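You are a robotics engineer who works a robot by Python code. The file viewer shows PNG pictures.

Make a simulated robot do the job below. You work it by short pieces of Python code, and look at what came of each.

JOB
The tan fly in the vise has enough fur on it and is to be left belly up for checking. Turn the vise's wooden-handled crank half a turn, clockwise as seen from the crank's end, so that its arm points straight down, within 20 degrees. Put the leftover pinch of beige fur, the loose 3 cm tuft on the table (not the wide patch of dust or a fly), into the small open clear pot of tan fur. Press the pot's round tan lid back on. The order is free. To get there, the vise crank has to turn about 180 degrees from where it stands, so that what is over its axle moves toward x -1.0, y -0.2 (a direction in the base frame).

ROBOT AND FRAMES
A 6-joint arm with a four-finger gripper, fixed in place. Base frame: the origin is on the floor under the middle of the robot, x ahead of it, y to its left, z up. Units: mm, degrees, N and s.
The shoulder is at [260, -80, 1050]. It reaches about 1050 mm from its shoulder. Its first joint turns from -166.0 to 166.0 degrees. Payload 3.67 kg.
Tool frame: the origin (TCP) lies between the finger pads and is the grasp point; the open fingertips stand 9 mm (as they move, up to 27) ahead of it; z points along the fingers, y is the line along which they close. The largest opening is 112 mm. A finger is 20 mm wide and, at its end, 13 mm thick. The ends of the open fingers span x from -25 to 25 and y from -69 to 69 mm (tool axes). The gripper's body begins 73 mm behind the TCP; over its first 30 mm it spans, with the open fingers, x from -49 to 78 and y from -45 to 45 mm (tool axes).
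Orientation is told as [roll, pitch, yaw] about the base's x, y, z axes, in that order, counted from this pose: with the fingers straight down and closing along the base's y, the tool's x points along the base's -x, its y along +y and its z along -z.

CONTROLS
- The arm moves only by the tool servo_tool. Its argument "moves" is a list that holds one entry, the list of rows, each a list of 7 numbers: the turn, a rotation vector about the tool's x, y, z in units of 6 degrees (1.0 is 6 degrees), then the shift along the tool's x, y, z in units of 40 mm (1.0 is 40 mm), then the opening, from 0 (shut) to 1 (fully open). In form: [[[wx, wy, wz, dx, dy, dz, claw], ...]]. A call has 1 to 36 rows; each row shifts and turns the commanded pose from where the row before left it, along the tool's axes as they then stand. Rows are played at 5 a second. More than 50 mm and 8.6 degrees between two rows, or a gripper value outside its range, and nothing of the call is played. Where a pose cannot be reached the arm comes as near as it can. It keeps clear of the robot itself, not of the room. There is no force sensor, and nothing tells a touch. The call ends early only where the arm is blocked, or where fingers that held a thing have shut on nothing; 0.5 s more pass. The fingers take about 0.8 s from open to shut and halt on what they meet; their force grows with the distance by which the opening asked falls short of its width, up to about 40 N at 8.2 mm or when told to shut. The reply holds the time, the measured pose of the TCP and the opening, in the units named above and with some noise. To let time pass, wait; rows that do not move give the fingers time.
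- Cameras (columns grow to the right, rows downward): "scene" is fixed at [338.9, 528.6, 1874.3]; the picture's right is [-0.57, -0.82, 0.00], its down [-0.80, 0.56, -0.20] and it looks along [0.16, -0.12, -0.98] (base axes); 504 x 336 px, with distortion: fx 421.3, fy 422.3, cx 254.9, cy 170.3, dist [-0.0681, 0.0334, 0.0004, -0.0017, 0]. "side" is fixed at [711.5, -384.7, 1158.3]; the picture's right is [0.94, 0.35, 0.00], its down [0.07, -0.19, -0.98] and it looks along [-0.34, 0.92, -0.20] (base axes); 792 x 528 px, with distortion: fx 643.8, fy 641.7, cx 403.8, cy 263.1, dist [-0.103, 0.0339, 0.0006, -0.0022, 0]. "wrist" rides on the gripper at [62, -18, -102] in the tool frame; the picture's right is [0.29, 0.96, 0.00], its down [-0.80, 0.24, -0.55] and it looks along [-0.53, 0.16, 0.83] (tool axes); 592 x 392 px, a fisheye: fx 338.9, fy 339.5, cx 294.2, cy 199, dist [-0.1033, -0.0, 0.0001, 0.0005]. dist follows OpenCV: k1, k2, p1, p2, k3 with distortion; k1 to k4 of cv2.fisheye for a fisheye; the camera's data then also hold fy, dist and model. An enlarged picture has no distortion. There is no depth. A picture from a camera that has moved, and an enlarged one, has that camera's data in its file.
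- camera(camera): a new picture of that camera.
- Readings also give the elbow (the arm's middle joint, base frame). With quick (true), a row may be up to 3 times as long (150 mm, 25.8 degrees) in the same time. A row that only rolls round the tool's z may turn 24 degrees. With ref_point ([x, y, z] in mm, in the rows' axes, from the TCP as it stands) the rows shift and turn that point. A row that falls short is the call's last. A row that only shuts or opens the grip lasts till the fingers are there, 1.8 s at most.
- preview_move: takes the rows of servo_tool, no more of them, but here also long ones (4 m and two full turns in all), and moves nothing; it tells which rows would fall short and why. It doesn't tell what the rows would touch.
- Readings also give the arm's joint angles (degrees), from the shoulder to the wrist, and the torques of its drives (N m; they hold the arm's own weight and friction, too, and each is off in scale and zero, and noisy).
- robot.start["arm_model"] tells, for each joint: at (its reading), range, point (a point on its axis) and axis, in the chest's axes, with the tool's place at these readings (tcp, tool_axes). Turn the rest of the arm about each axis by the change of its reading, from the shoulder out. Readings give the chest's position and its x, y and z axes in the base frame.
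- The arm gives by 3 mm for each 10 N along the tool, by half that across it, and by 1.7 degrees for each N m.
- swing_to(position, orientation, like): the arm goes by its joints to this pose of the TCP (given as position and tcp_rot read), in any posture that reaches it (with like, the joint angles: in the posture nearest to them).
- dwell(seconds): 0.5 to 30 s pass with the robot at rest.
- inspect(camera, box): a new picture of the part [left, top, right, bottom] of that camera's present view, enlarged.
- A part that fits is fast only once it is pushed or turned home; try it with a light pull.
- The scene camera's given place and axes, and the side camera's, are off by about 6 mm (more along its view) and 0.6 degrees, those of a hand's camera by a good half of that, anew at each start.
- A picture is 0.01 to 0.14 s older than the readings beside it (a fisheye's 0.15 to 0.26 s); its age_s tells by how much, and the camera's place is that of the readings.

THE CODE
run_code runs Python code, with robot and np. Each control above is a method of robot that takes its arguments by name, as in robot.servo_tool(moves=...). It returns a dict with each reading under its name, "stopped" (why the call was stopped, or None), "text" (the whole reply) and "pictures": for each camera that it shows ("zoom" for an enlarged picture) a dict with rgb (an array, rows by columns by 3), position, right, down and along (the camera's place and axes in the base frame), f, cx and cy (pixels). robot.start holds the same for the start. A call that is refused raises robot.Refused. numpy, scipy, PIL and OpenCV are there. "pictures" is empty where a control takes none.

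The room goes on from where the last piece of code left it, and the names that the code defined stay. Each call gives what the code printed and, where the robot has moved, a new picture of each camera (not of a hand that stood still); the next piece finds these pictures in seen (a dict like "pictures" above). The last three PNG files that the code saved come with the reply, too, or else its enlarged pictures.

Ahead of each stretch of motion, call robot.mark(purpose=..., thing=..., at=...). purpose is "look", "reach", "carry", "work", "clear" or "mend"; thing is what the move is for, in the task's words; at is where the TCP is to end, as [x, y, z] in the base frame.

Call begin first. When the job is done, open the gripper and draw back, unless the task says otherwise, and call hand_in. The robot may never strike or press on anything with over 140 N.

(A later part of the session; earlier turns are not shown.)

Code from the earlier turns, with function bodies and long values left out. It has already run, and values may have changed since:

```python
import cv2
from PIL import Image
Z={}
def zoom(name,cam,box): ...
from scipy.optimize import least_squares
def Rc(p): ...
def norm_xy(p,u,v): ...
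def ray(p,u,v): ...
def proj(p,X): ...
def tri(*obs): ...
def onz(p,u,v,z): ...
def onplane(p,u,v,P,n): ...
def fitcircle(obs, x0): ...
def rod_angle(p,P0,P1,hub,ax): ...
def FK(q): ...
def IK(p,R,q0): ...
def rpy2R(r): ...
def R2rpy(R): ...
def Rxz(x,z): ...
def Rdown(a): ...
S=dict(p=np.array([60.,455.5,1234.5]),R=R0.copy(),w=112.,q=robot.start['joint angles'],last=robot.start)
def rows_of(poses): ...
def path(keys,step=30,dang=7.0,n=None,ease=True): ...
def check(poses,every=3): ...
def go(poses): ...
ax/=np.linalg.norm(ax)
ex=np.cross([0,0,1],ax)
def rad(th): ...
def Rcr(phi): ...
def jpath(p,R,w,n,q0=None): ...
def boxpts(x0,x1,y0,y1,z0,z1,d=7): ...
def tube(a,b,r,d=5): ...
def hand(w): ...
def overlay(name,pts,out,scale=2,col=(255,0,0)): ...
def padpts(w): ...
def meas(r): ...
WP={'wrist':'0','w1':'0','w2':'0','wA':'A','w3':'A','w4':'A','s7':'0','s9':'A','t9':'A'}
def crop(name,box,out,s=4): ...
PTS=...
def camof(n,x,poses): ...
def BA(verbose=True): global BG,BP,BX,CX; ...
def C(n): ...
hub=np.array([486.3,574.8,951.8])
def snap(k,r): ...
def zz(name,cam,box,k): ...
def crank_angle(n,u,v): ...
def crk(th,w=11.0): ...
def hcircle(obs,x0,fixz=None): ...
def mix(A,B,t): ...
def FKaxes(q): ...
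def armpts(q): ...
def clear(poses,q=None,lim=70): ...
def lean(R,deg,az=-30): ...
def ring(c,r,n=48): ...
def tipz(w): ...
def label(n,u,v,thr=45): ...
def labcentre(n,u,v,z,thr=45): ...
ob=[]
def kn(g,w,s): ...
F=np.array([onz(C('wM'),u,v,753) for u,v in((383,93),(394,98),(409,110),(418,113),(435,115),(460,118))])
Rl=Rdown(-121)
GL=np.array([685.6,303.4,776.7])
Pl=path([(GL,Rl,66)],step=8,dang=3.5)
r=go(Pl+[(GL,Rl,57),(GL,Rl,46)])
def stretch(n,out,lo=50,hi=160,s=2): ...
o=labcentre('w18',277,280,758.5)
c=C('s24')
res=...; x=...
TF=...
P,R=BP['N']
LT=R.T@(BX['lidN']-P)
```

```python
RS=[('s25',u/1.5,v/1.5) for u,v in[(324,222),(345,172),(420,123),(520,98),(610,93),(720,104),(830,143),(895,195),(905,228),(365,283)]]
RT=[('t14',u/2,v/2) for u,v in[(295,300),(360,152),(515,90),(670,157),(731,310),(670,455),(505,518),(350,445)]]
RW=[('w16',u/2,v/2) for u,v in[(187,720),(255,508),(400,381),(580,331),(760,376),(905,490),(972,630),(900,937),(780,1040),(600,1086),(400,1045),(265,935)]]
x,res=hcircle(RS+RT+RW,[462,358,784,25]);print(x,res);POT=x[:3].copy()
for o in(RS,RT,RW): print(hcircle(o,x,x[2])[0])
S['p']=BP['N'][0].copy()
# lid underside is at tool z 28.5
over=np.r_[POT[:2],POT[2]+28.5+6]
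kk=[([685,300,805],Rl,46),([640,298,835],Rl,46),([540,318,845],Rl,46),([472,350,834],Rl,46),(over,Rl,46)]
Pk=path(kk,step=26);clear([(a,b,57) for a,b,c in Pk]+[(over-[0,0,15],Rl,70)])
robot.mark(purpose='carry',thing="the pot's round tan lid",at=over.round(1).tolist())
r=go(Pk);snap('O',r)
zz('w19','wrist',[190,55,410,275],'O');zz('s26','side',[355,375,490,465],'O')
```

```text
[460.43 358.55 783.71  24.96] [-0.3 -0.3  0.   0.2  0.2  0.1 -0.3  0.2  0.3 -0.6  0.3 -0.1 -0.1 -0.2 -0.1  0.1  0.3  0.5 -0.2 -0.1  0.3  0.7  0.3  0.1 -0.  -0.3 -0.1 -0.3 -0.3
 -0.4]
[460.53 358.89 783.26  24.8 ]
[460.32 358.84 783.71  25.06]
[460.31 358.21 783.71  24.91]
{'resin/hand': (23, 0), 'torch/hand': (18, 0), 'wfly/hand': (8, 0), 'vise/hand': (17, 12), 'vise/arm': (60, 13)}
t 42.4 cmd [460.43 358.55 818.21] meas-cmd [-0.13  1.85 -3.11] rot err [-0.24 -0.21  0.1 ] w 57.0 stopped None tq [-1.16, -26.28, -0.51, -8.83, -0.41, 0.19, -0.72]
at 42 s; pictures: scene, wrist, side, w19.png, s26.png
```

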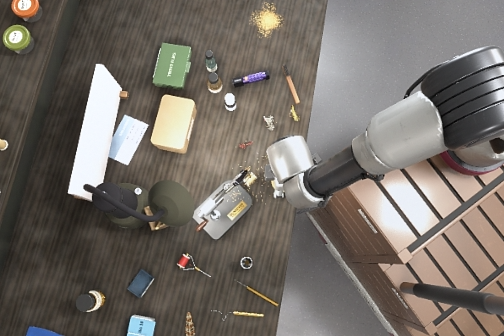

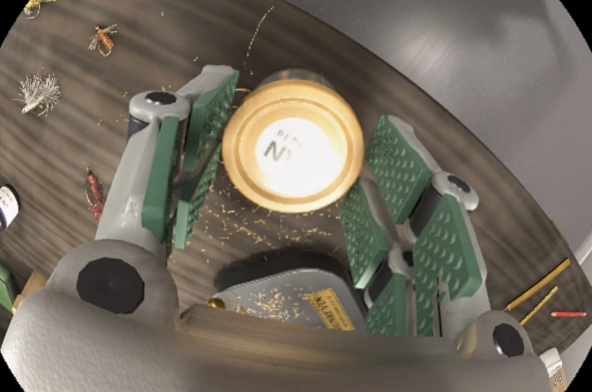

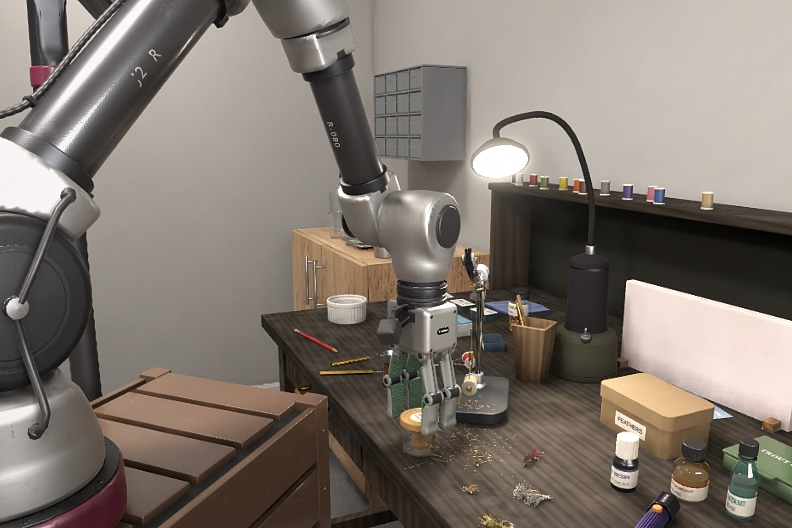

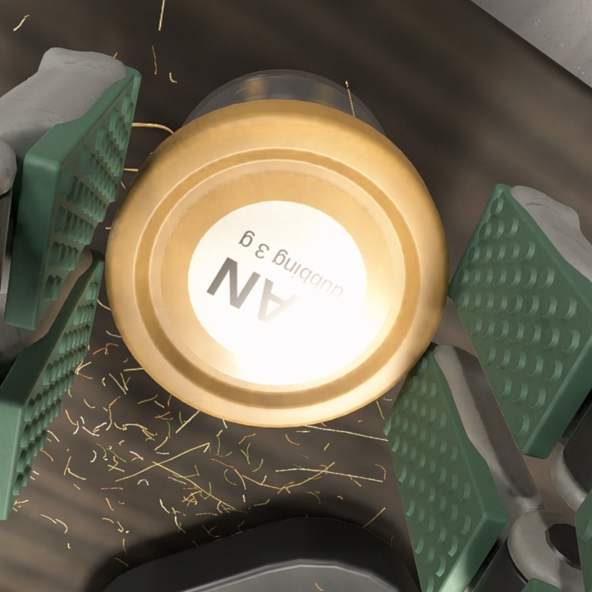

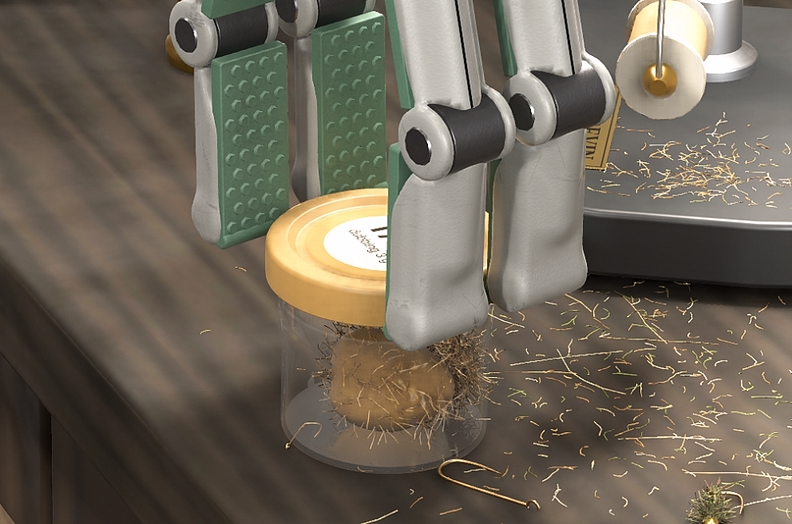

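```python
TF+=[('s26',185,35,lambda g:kn(g,55.5,1)),('s26',418,146,lambda g:kn(g,55.5,-1))]
PTS['hookeye2']+=[('w19',347,85),('s26',288,446),('t14',352,197)]
PTS['hair']=[('w19',171,79),('w16',160.5,117),('w15',188,93)]
BA(False)
x,res=hcircle(RS+RT+RW,[462,358,784,25]);POT=x[:3].copy();P,R=BP['O']
print('pot',POT,'tcp',P,'lid underside',P+R@[LT[0],LT[1],28.5],'tilt',np.degrees(R[:2,2]))
b16=[('w16',u/2,v/2) for u,v in[(340,372),(450,273),(590,241),(720,270),(850,370)]]
xb,res=hcircle(b16,[460,358,750,23.5],750.5);print('base w16',xb,res)
def fixedr(obs,z,rr):
    X=np.array([onz(C(n),u,v,z)[:2] for n,u,v in obs]);s=least_squares(lambda c:np.linalg.norm(X-c,axis=1)-rr,POT[:2]);return s.x,s.fun
print(fixedr(b16,750.5,24));print(fixedr([('w19',187,118),('w19',225,84),('w19',280,68),('w19',330,80),('w19',380,124)],750.5,24))
print('lid bottom side',fixedr([('s26',266,277),('s26',285,303),('s26',330,320),('s26',380,327)],P[2]-28.5,27.8))
overlay_p=C('s26');Z['tmp']=overlay_p
overlay('tmp',np.vstack([ring(POT,25),ring(P+R@[LT[0],LT[1],28.5],27.8)]),'o.png')
```

```text
cams [[ 0.56 -1.61  1.35  0.17 -0.19 -0.07]
 [-1.52 -1.5   2.35  0.11 -0.03 -0.2 ]
 [-7.06  2.12  5.96  0.03 -0.07 -0.08]] g [  24.75    5.33   19.36   26.23   44.1    26.4    27.89  -78.09   26.72   31.85  -22.48   33.34 -105.91    1.7 ] poses [[-0.1  -0.2   0.2   0.05 -0.12 -0.04]
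 [-0.48  0.02 -0.67  0.    0.08 -0.06]
 [-0.21 -0.1  -0.12  0.01 -0.   -0.01]
 [ 0.   -0.    0.   -0.    0.   -0.  ]
 [ 0.   -0.    0.   -0.    0.   -0.  ]
 [-0.   -0.    0.   -0.    0.   -0.  ]
 [-0.   -0.   -0.   -0.   -0.   -0.  ]
 [-0.2   0.04  0.07  0.01  0.02  0.01]
 [ 0.6  -0.07 -0.93  0.01  0.03  0.02]
 [ 0.   -0.    0.   -0.   -0.    0.  ]
 [ 0.   -0.    0.    0.    0.    0.  ]
 [ 1.33 -0.45  0.13 -0.02 -0.05  0.  ]
 [-0.64  0.76  0.01  0.04 -0.04 -0.02]
 [ 0.35  0.56  0.    0.01  0.08 -0.02]
 [-0.42 -0.12  0.1   0.03  0.03 -0.01]
 [ 0.06 -0.29  1.14 -0.03 -0.    0.03]]
pot [460.37 358.77 783.49] tcp [460.36 360.11 816.24] lid underside [460.61 360.07 787.74] tilt [ 0.21 -0.27]
base w16 [459.48 358.52 750.    23.35] [-0.1  0.2  0.  -0.2  0.1]
(array([459.56, 359.28]), array([-0.26,  0.23,  0.13, -0.13, -0.07]))
(array([459.8 , 359.56]), array([ 0.02, -0.08,  0.14, -0.11,  0.03]))
lid bottom side (array([459.66, 361.11]), array([-0.13,  0.26, -0.19,  0.03]))
at 42 s; pictures: o.png
```

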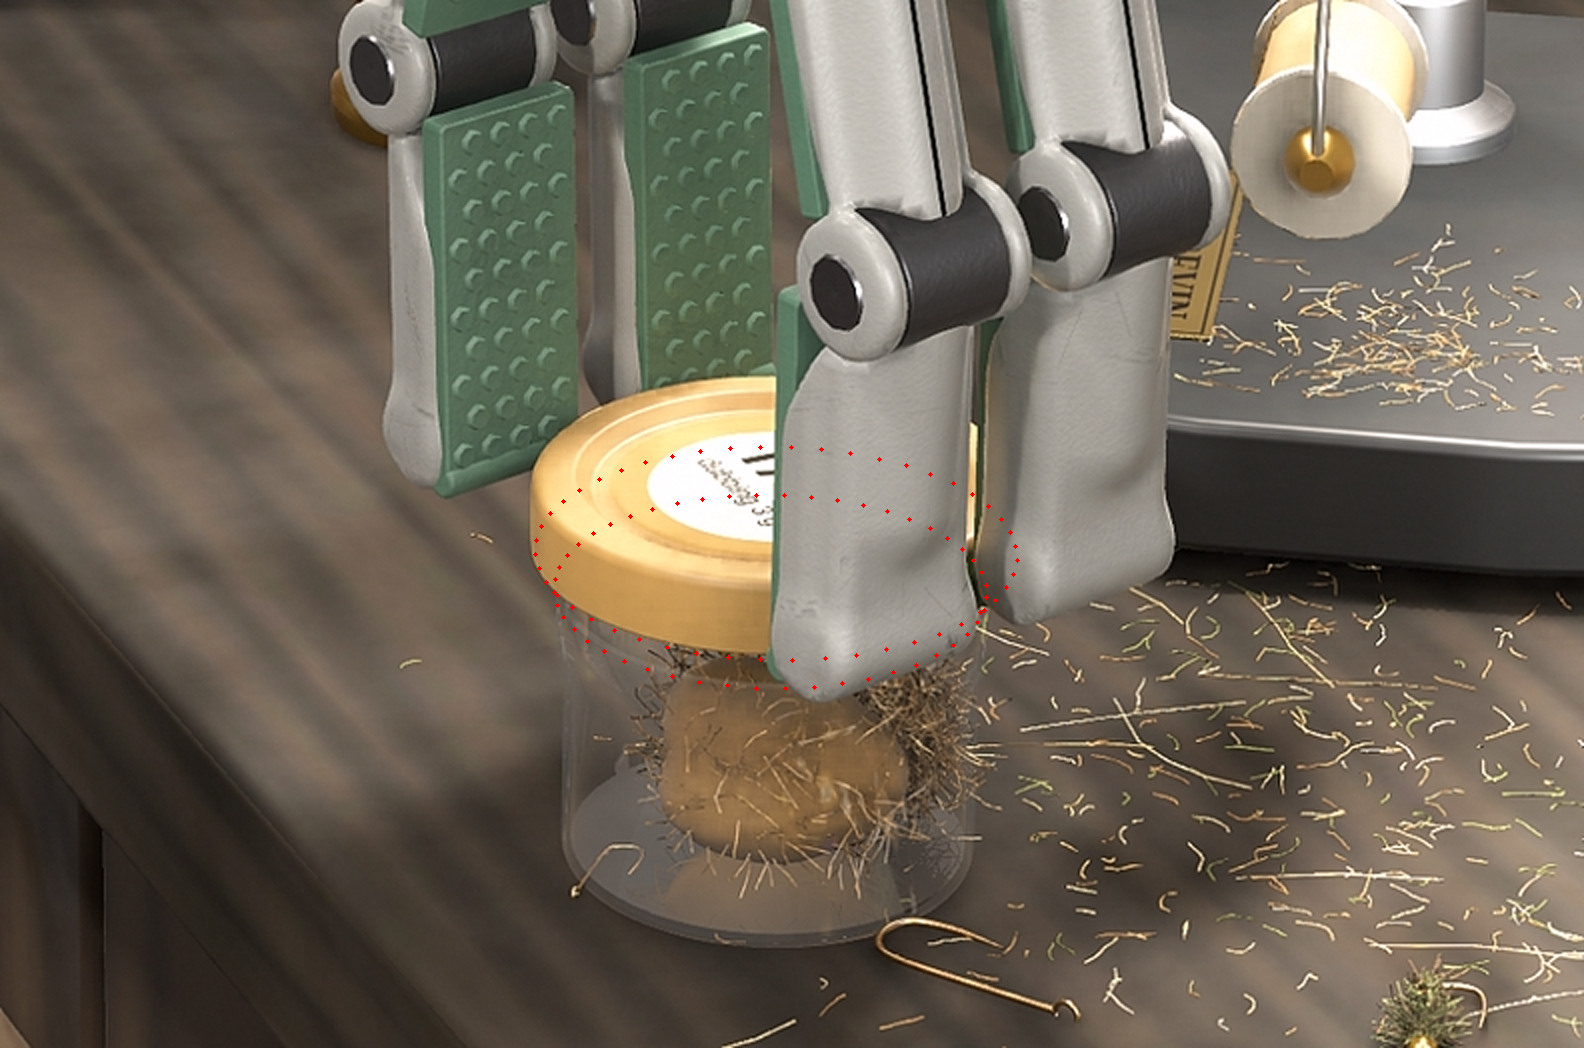

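```python
S['p']=BP['O'][0].copy()
XY=np.array([460.3,358.7])
robot.mark(purpose='work',thing="the pot's round tan lid",at=[*XY.tolist(),805.0])
r=go([(np.r_[XY,z],Rl,46) for z in(815,812.5,810,807.5,805,803.5)]);snap('P',r)
zz('w20','wrist',[190,55,410,275],'P');zz('s27','side',[355,375,490,465],'P')
```

```text
t 43.9 cmd [460.3 358.7 803.5] meas-cmd [-0.2  0.2  1.5] rot err [-0.19 -0.12  0.  ] w 57.0 stopped None tq [-1.81, -22.3, 0.29, -8.57, -0.41, -0.31, -0.71]
at 44 s; pictures: scene, wrist, side, w20.png, s27.png
```

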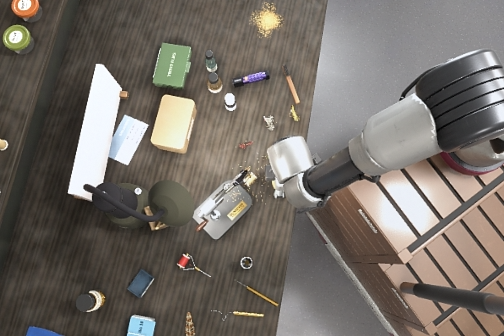

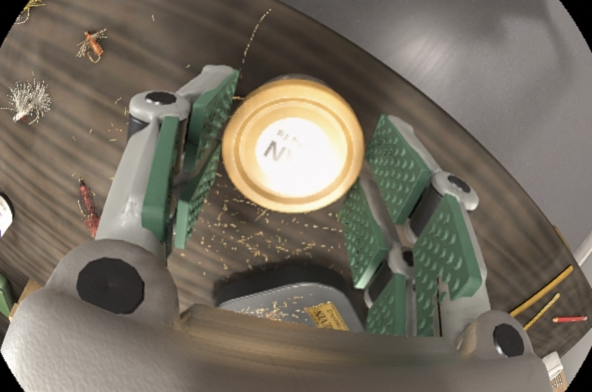

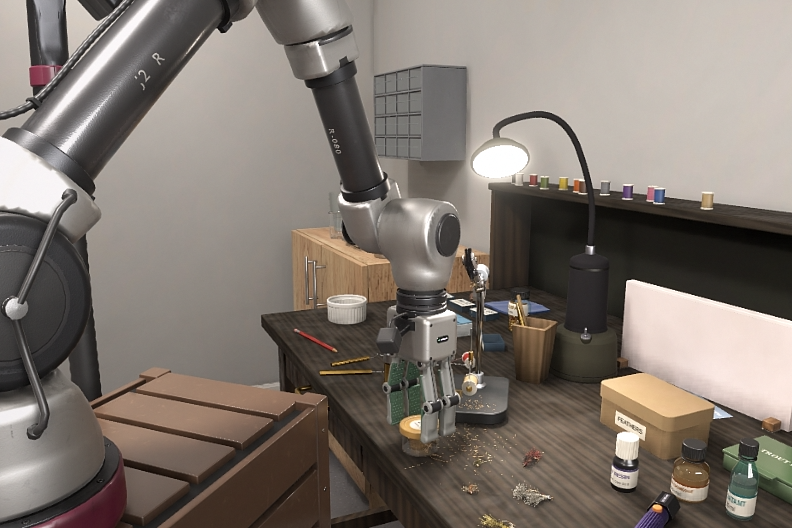

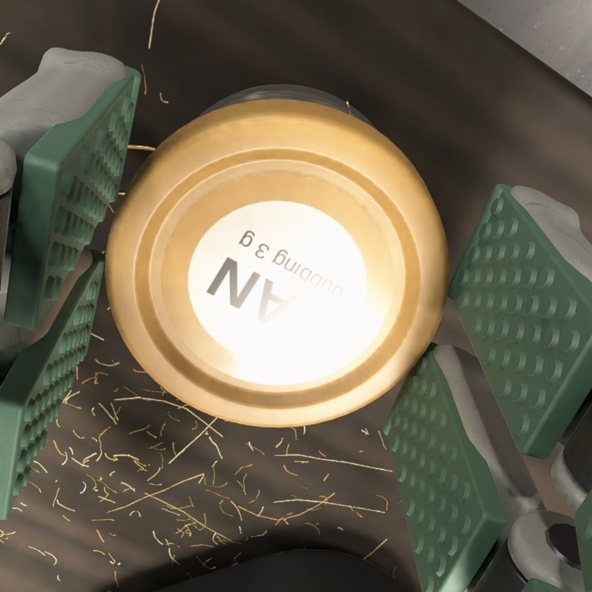

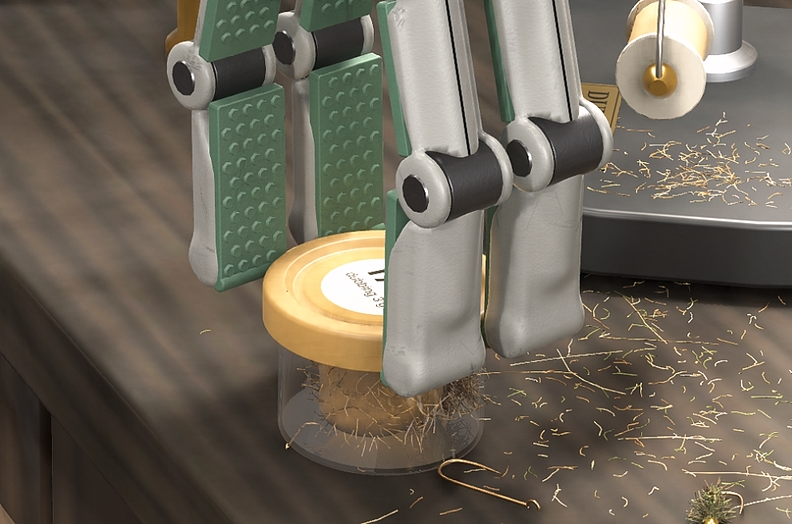

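```python
r=go([(np.r_[XY,z],Rl,46) for z in(801,798.5,796.5,796.5)]);snap('Q',r)
zz('w21','wrist',[190,55,410,275],'Q');zz('s28','side',[355,375,490,465],'Q')
```

```text
t 44.9 cmd [460.3 358.7 796.5] meas-cmd [-1.1  0.   8.6] rot err [-0.1  -0.17  0.1 ] w 57.0 stopped None tq [-3.35, -13.96, 0.37, -5.81, 0.25, -0.71, -0.61]
at 45 s; pictures: scene, wrist, side, w21.png, s28.png
```

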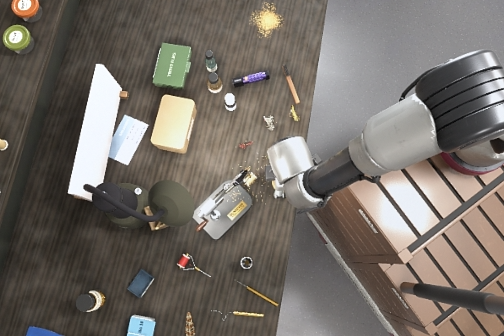

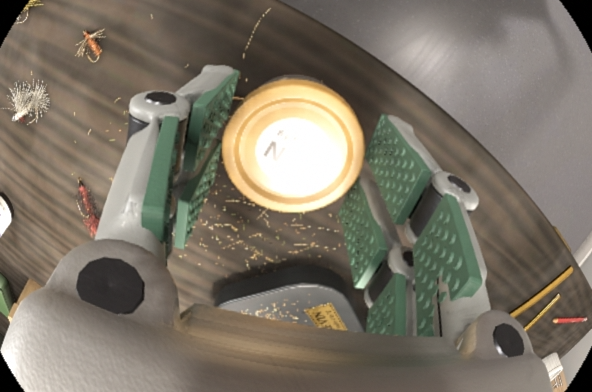

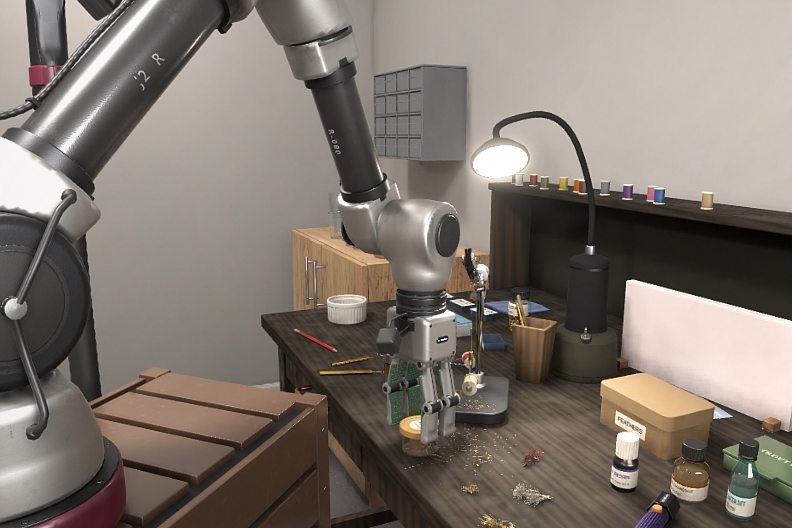

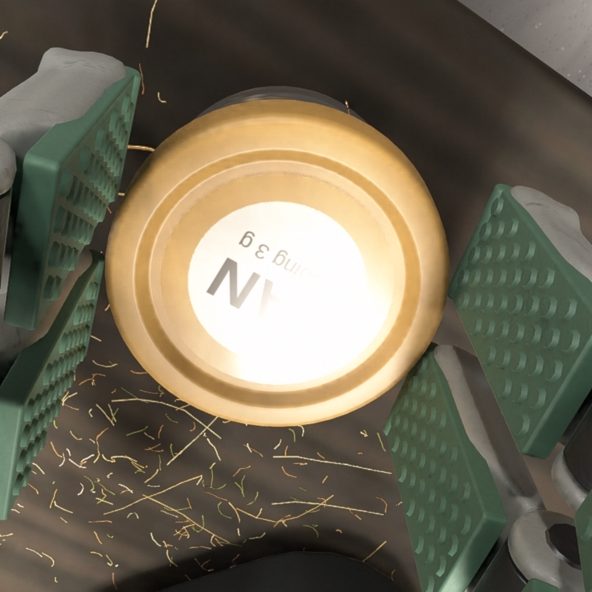

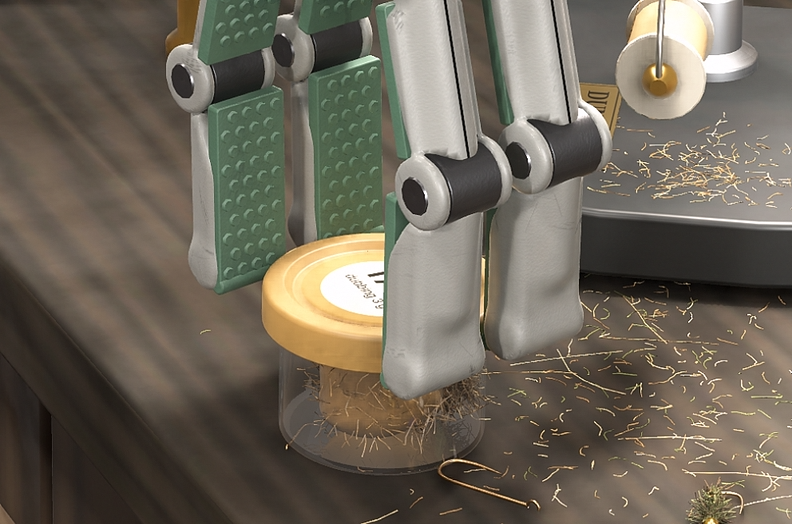

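```python
robot.mark(purpose='work',thing="the pot's round tan lid",at=[*XY.tolist(),810.5])
r=go([(np.r_[XY,z],Rl,46) for z in(801,806,810.5)]);snap('R',r)
zz('w22','wrist',[190,55,410,275],'R');zz('s29','side',[355,375,490,465],'R')
```

```text
t 45.9 cmd [460.3 358.7 810.5] meas-cmd [-1.1  0.1  0. ] rot err [-0.24 -0.21  0.  ] w 57.0 stopped None tq [-2.26, -25.83, -0.06, -9.18, -0.62, 0.38, -0.79]
at 46 s; pictures: scene, wrist, side, w22.png, s29.png
```

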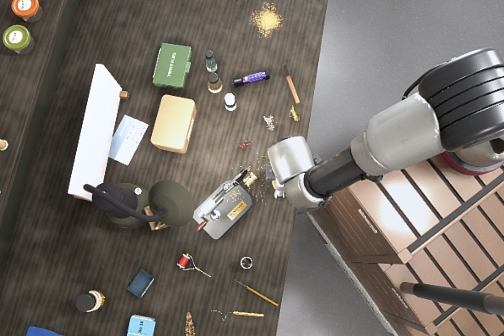

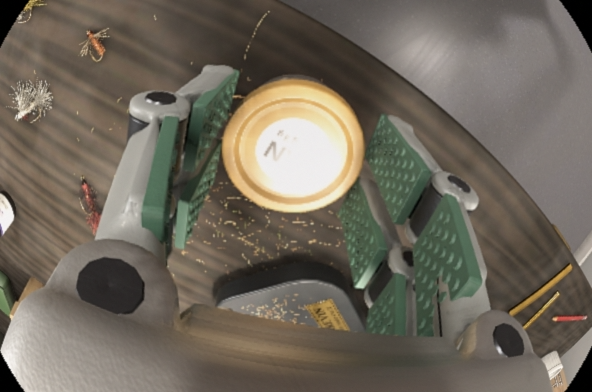

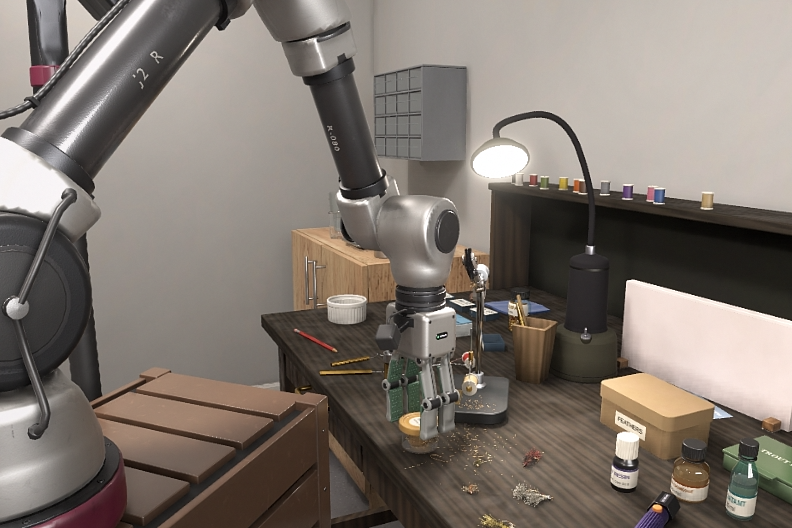

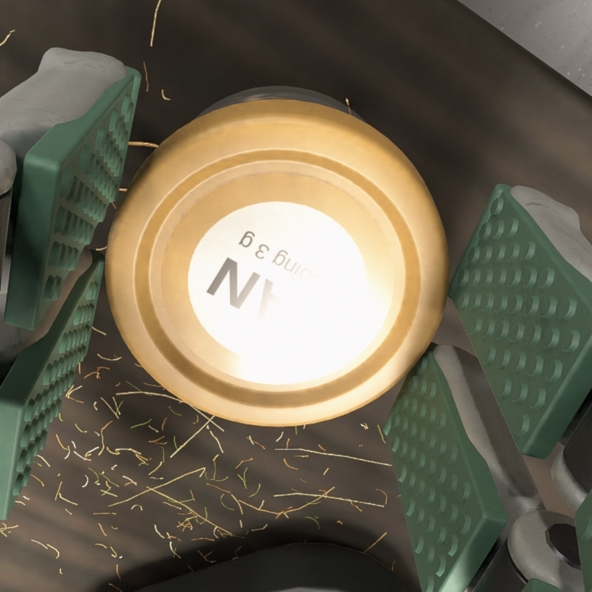

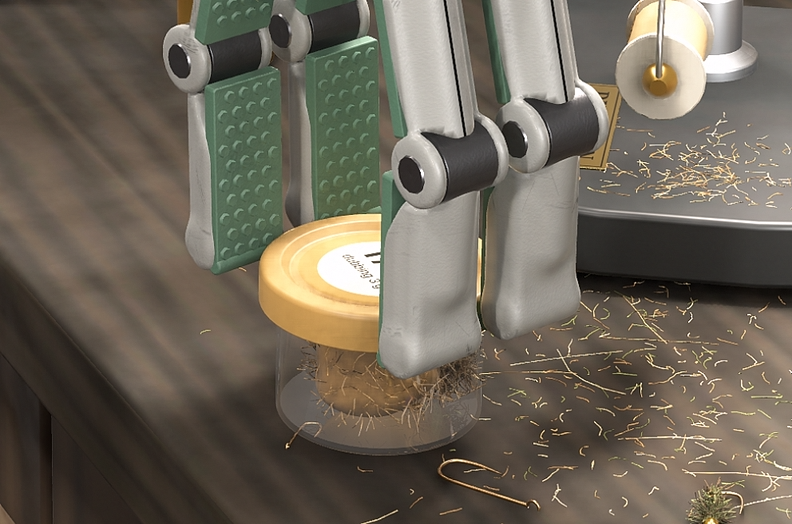

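```python
dn=np.r_[XY,804.0]
robot.mark(purpose='carry',thing='the small clear pot of tan fur',at=dn.tolist())
r=go([(np.r_[XY,807],Rl,46),(dn,Rl,46)])
endp=np.array([440,280,950.])
sv=dict(S);S['w']=72
Pz=[(dn,Rl,72)]+path([([459,355,835],Rl,80),(endp,Rl,112)],step=28);S.update(sv)
clear(Pz);t=robot.preview_move(moves=[rows_of(Pz)])['text'];print(t)
if 'every row' in t:
    robot.mark(purpose='clear',thing="the pot's round tan lid",at=endp.tolist())
    r=go(Pz)
snap('S',r)
zz('s30','side',[370,400,475,470],'S');zz('s31','side',[430,245,535,315],'S');zz('t15','scene',[180,160,300,240],'S')
```

```text
t 46.5 cmd [460.3 358.7 804. ] meas-cmd [-0.5 -0.5  0.8] rot err [-0.24 -0.21  0.1 ] w 57.0 stopped None tq [-1.6, -22.57, -0.01, -8.25, -0.32, 0.0, -0.76]
{'vise/hand': (17, 0), 'vise/arm': (60, 0)}
every row is in reach
t 49.9 cmd [440. 280. 950.] meas-cmd [-1.2 -1.2 -0.4] rot err [ 0.12 -0.19  0.1 ] w 110.8 stopped None tq [-1.87, -17.12, 0.24, -11.84, -0.76, 0.34, -0.65]
at 50 s; pictures: scene, wrist, side, s30.png, s31.png, t15.png
```

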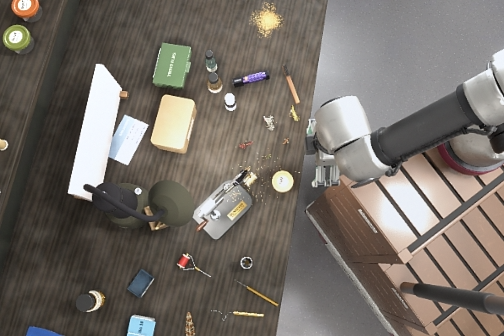

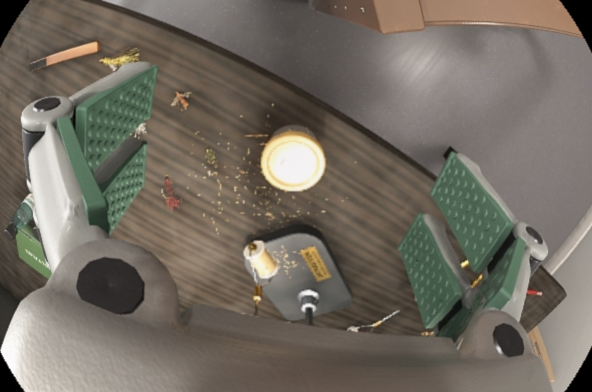

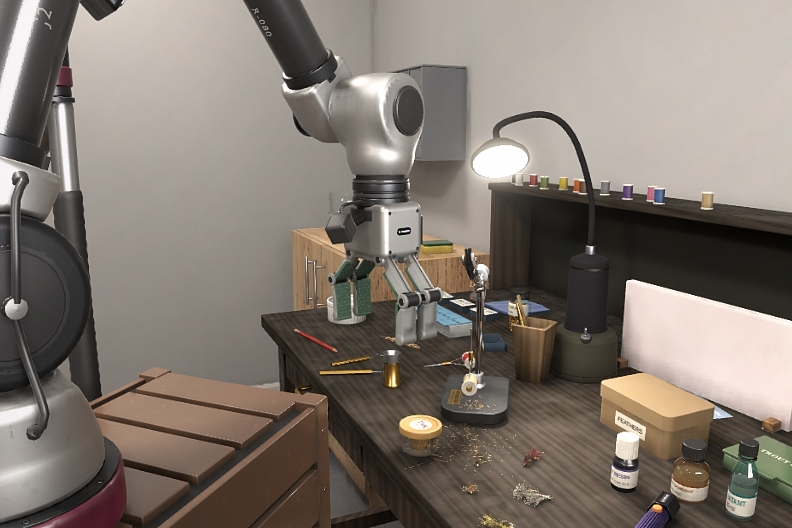

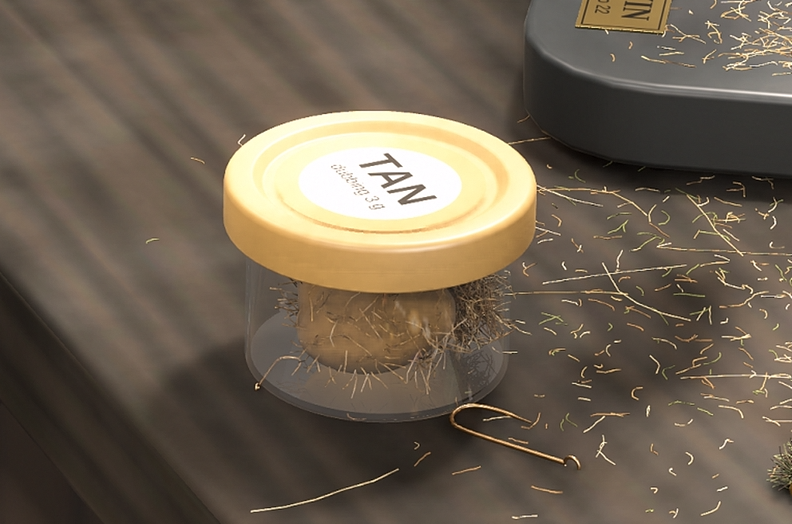

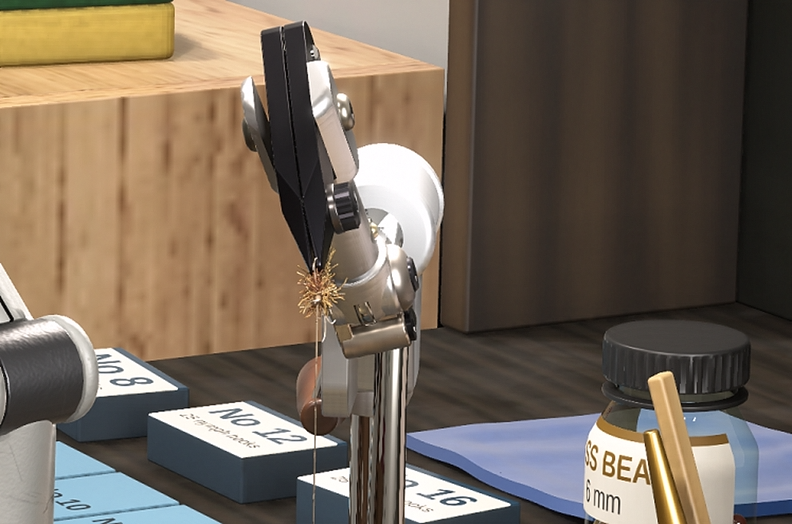

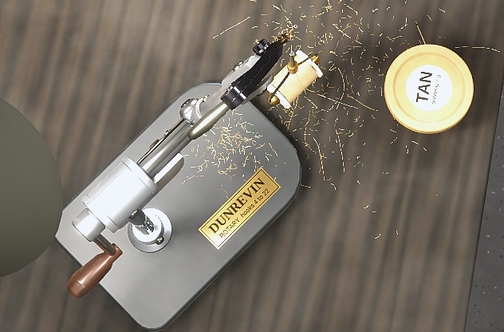

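```python
a0=onplane(C('s10'),471,259.5,hub-1.4*ax,ax);a1=onplane(C('s11'),377,232,hub-1.4*ax,ax);a2=onplane(C('s12'),290,310,hub-1.4*ax,ax);a3=onplane(C('s31'),319.5,417,hub-1.4*ax,ax)
Q=np.array([[(a-hub)@ex,(a-hub)[2]] for a in(a0,a1,a2,a3)])
s=least_squares(lambda c:np.linalg.norm(Q-c[:2],axis=1)-c[2],[0,0,50]).x
an=np.degrees(np.arctan2(*(Q-s[:2]).T));print(s,an,'turned',an[3]-an[0],'from down',180-an[3])
d=tri((C('s31'),319.5,417),(C('w10'),311,219))[0]-BX['hub'];print('from down',180-np.degrees(np.arctan2(d@ex,d[2])))
```

```text
[ 0.57  0.15 49.87] [-29.88   0.26 137.91 165.1 ] turned 194.97726067210516 from down 14.90459129898116
from down 15.096032245279389
at 50 s; pictures: none, as the robot has not moved
```

Request:
hand_in()

```text
Handed in.
```

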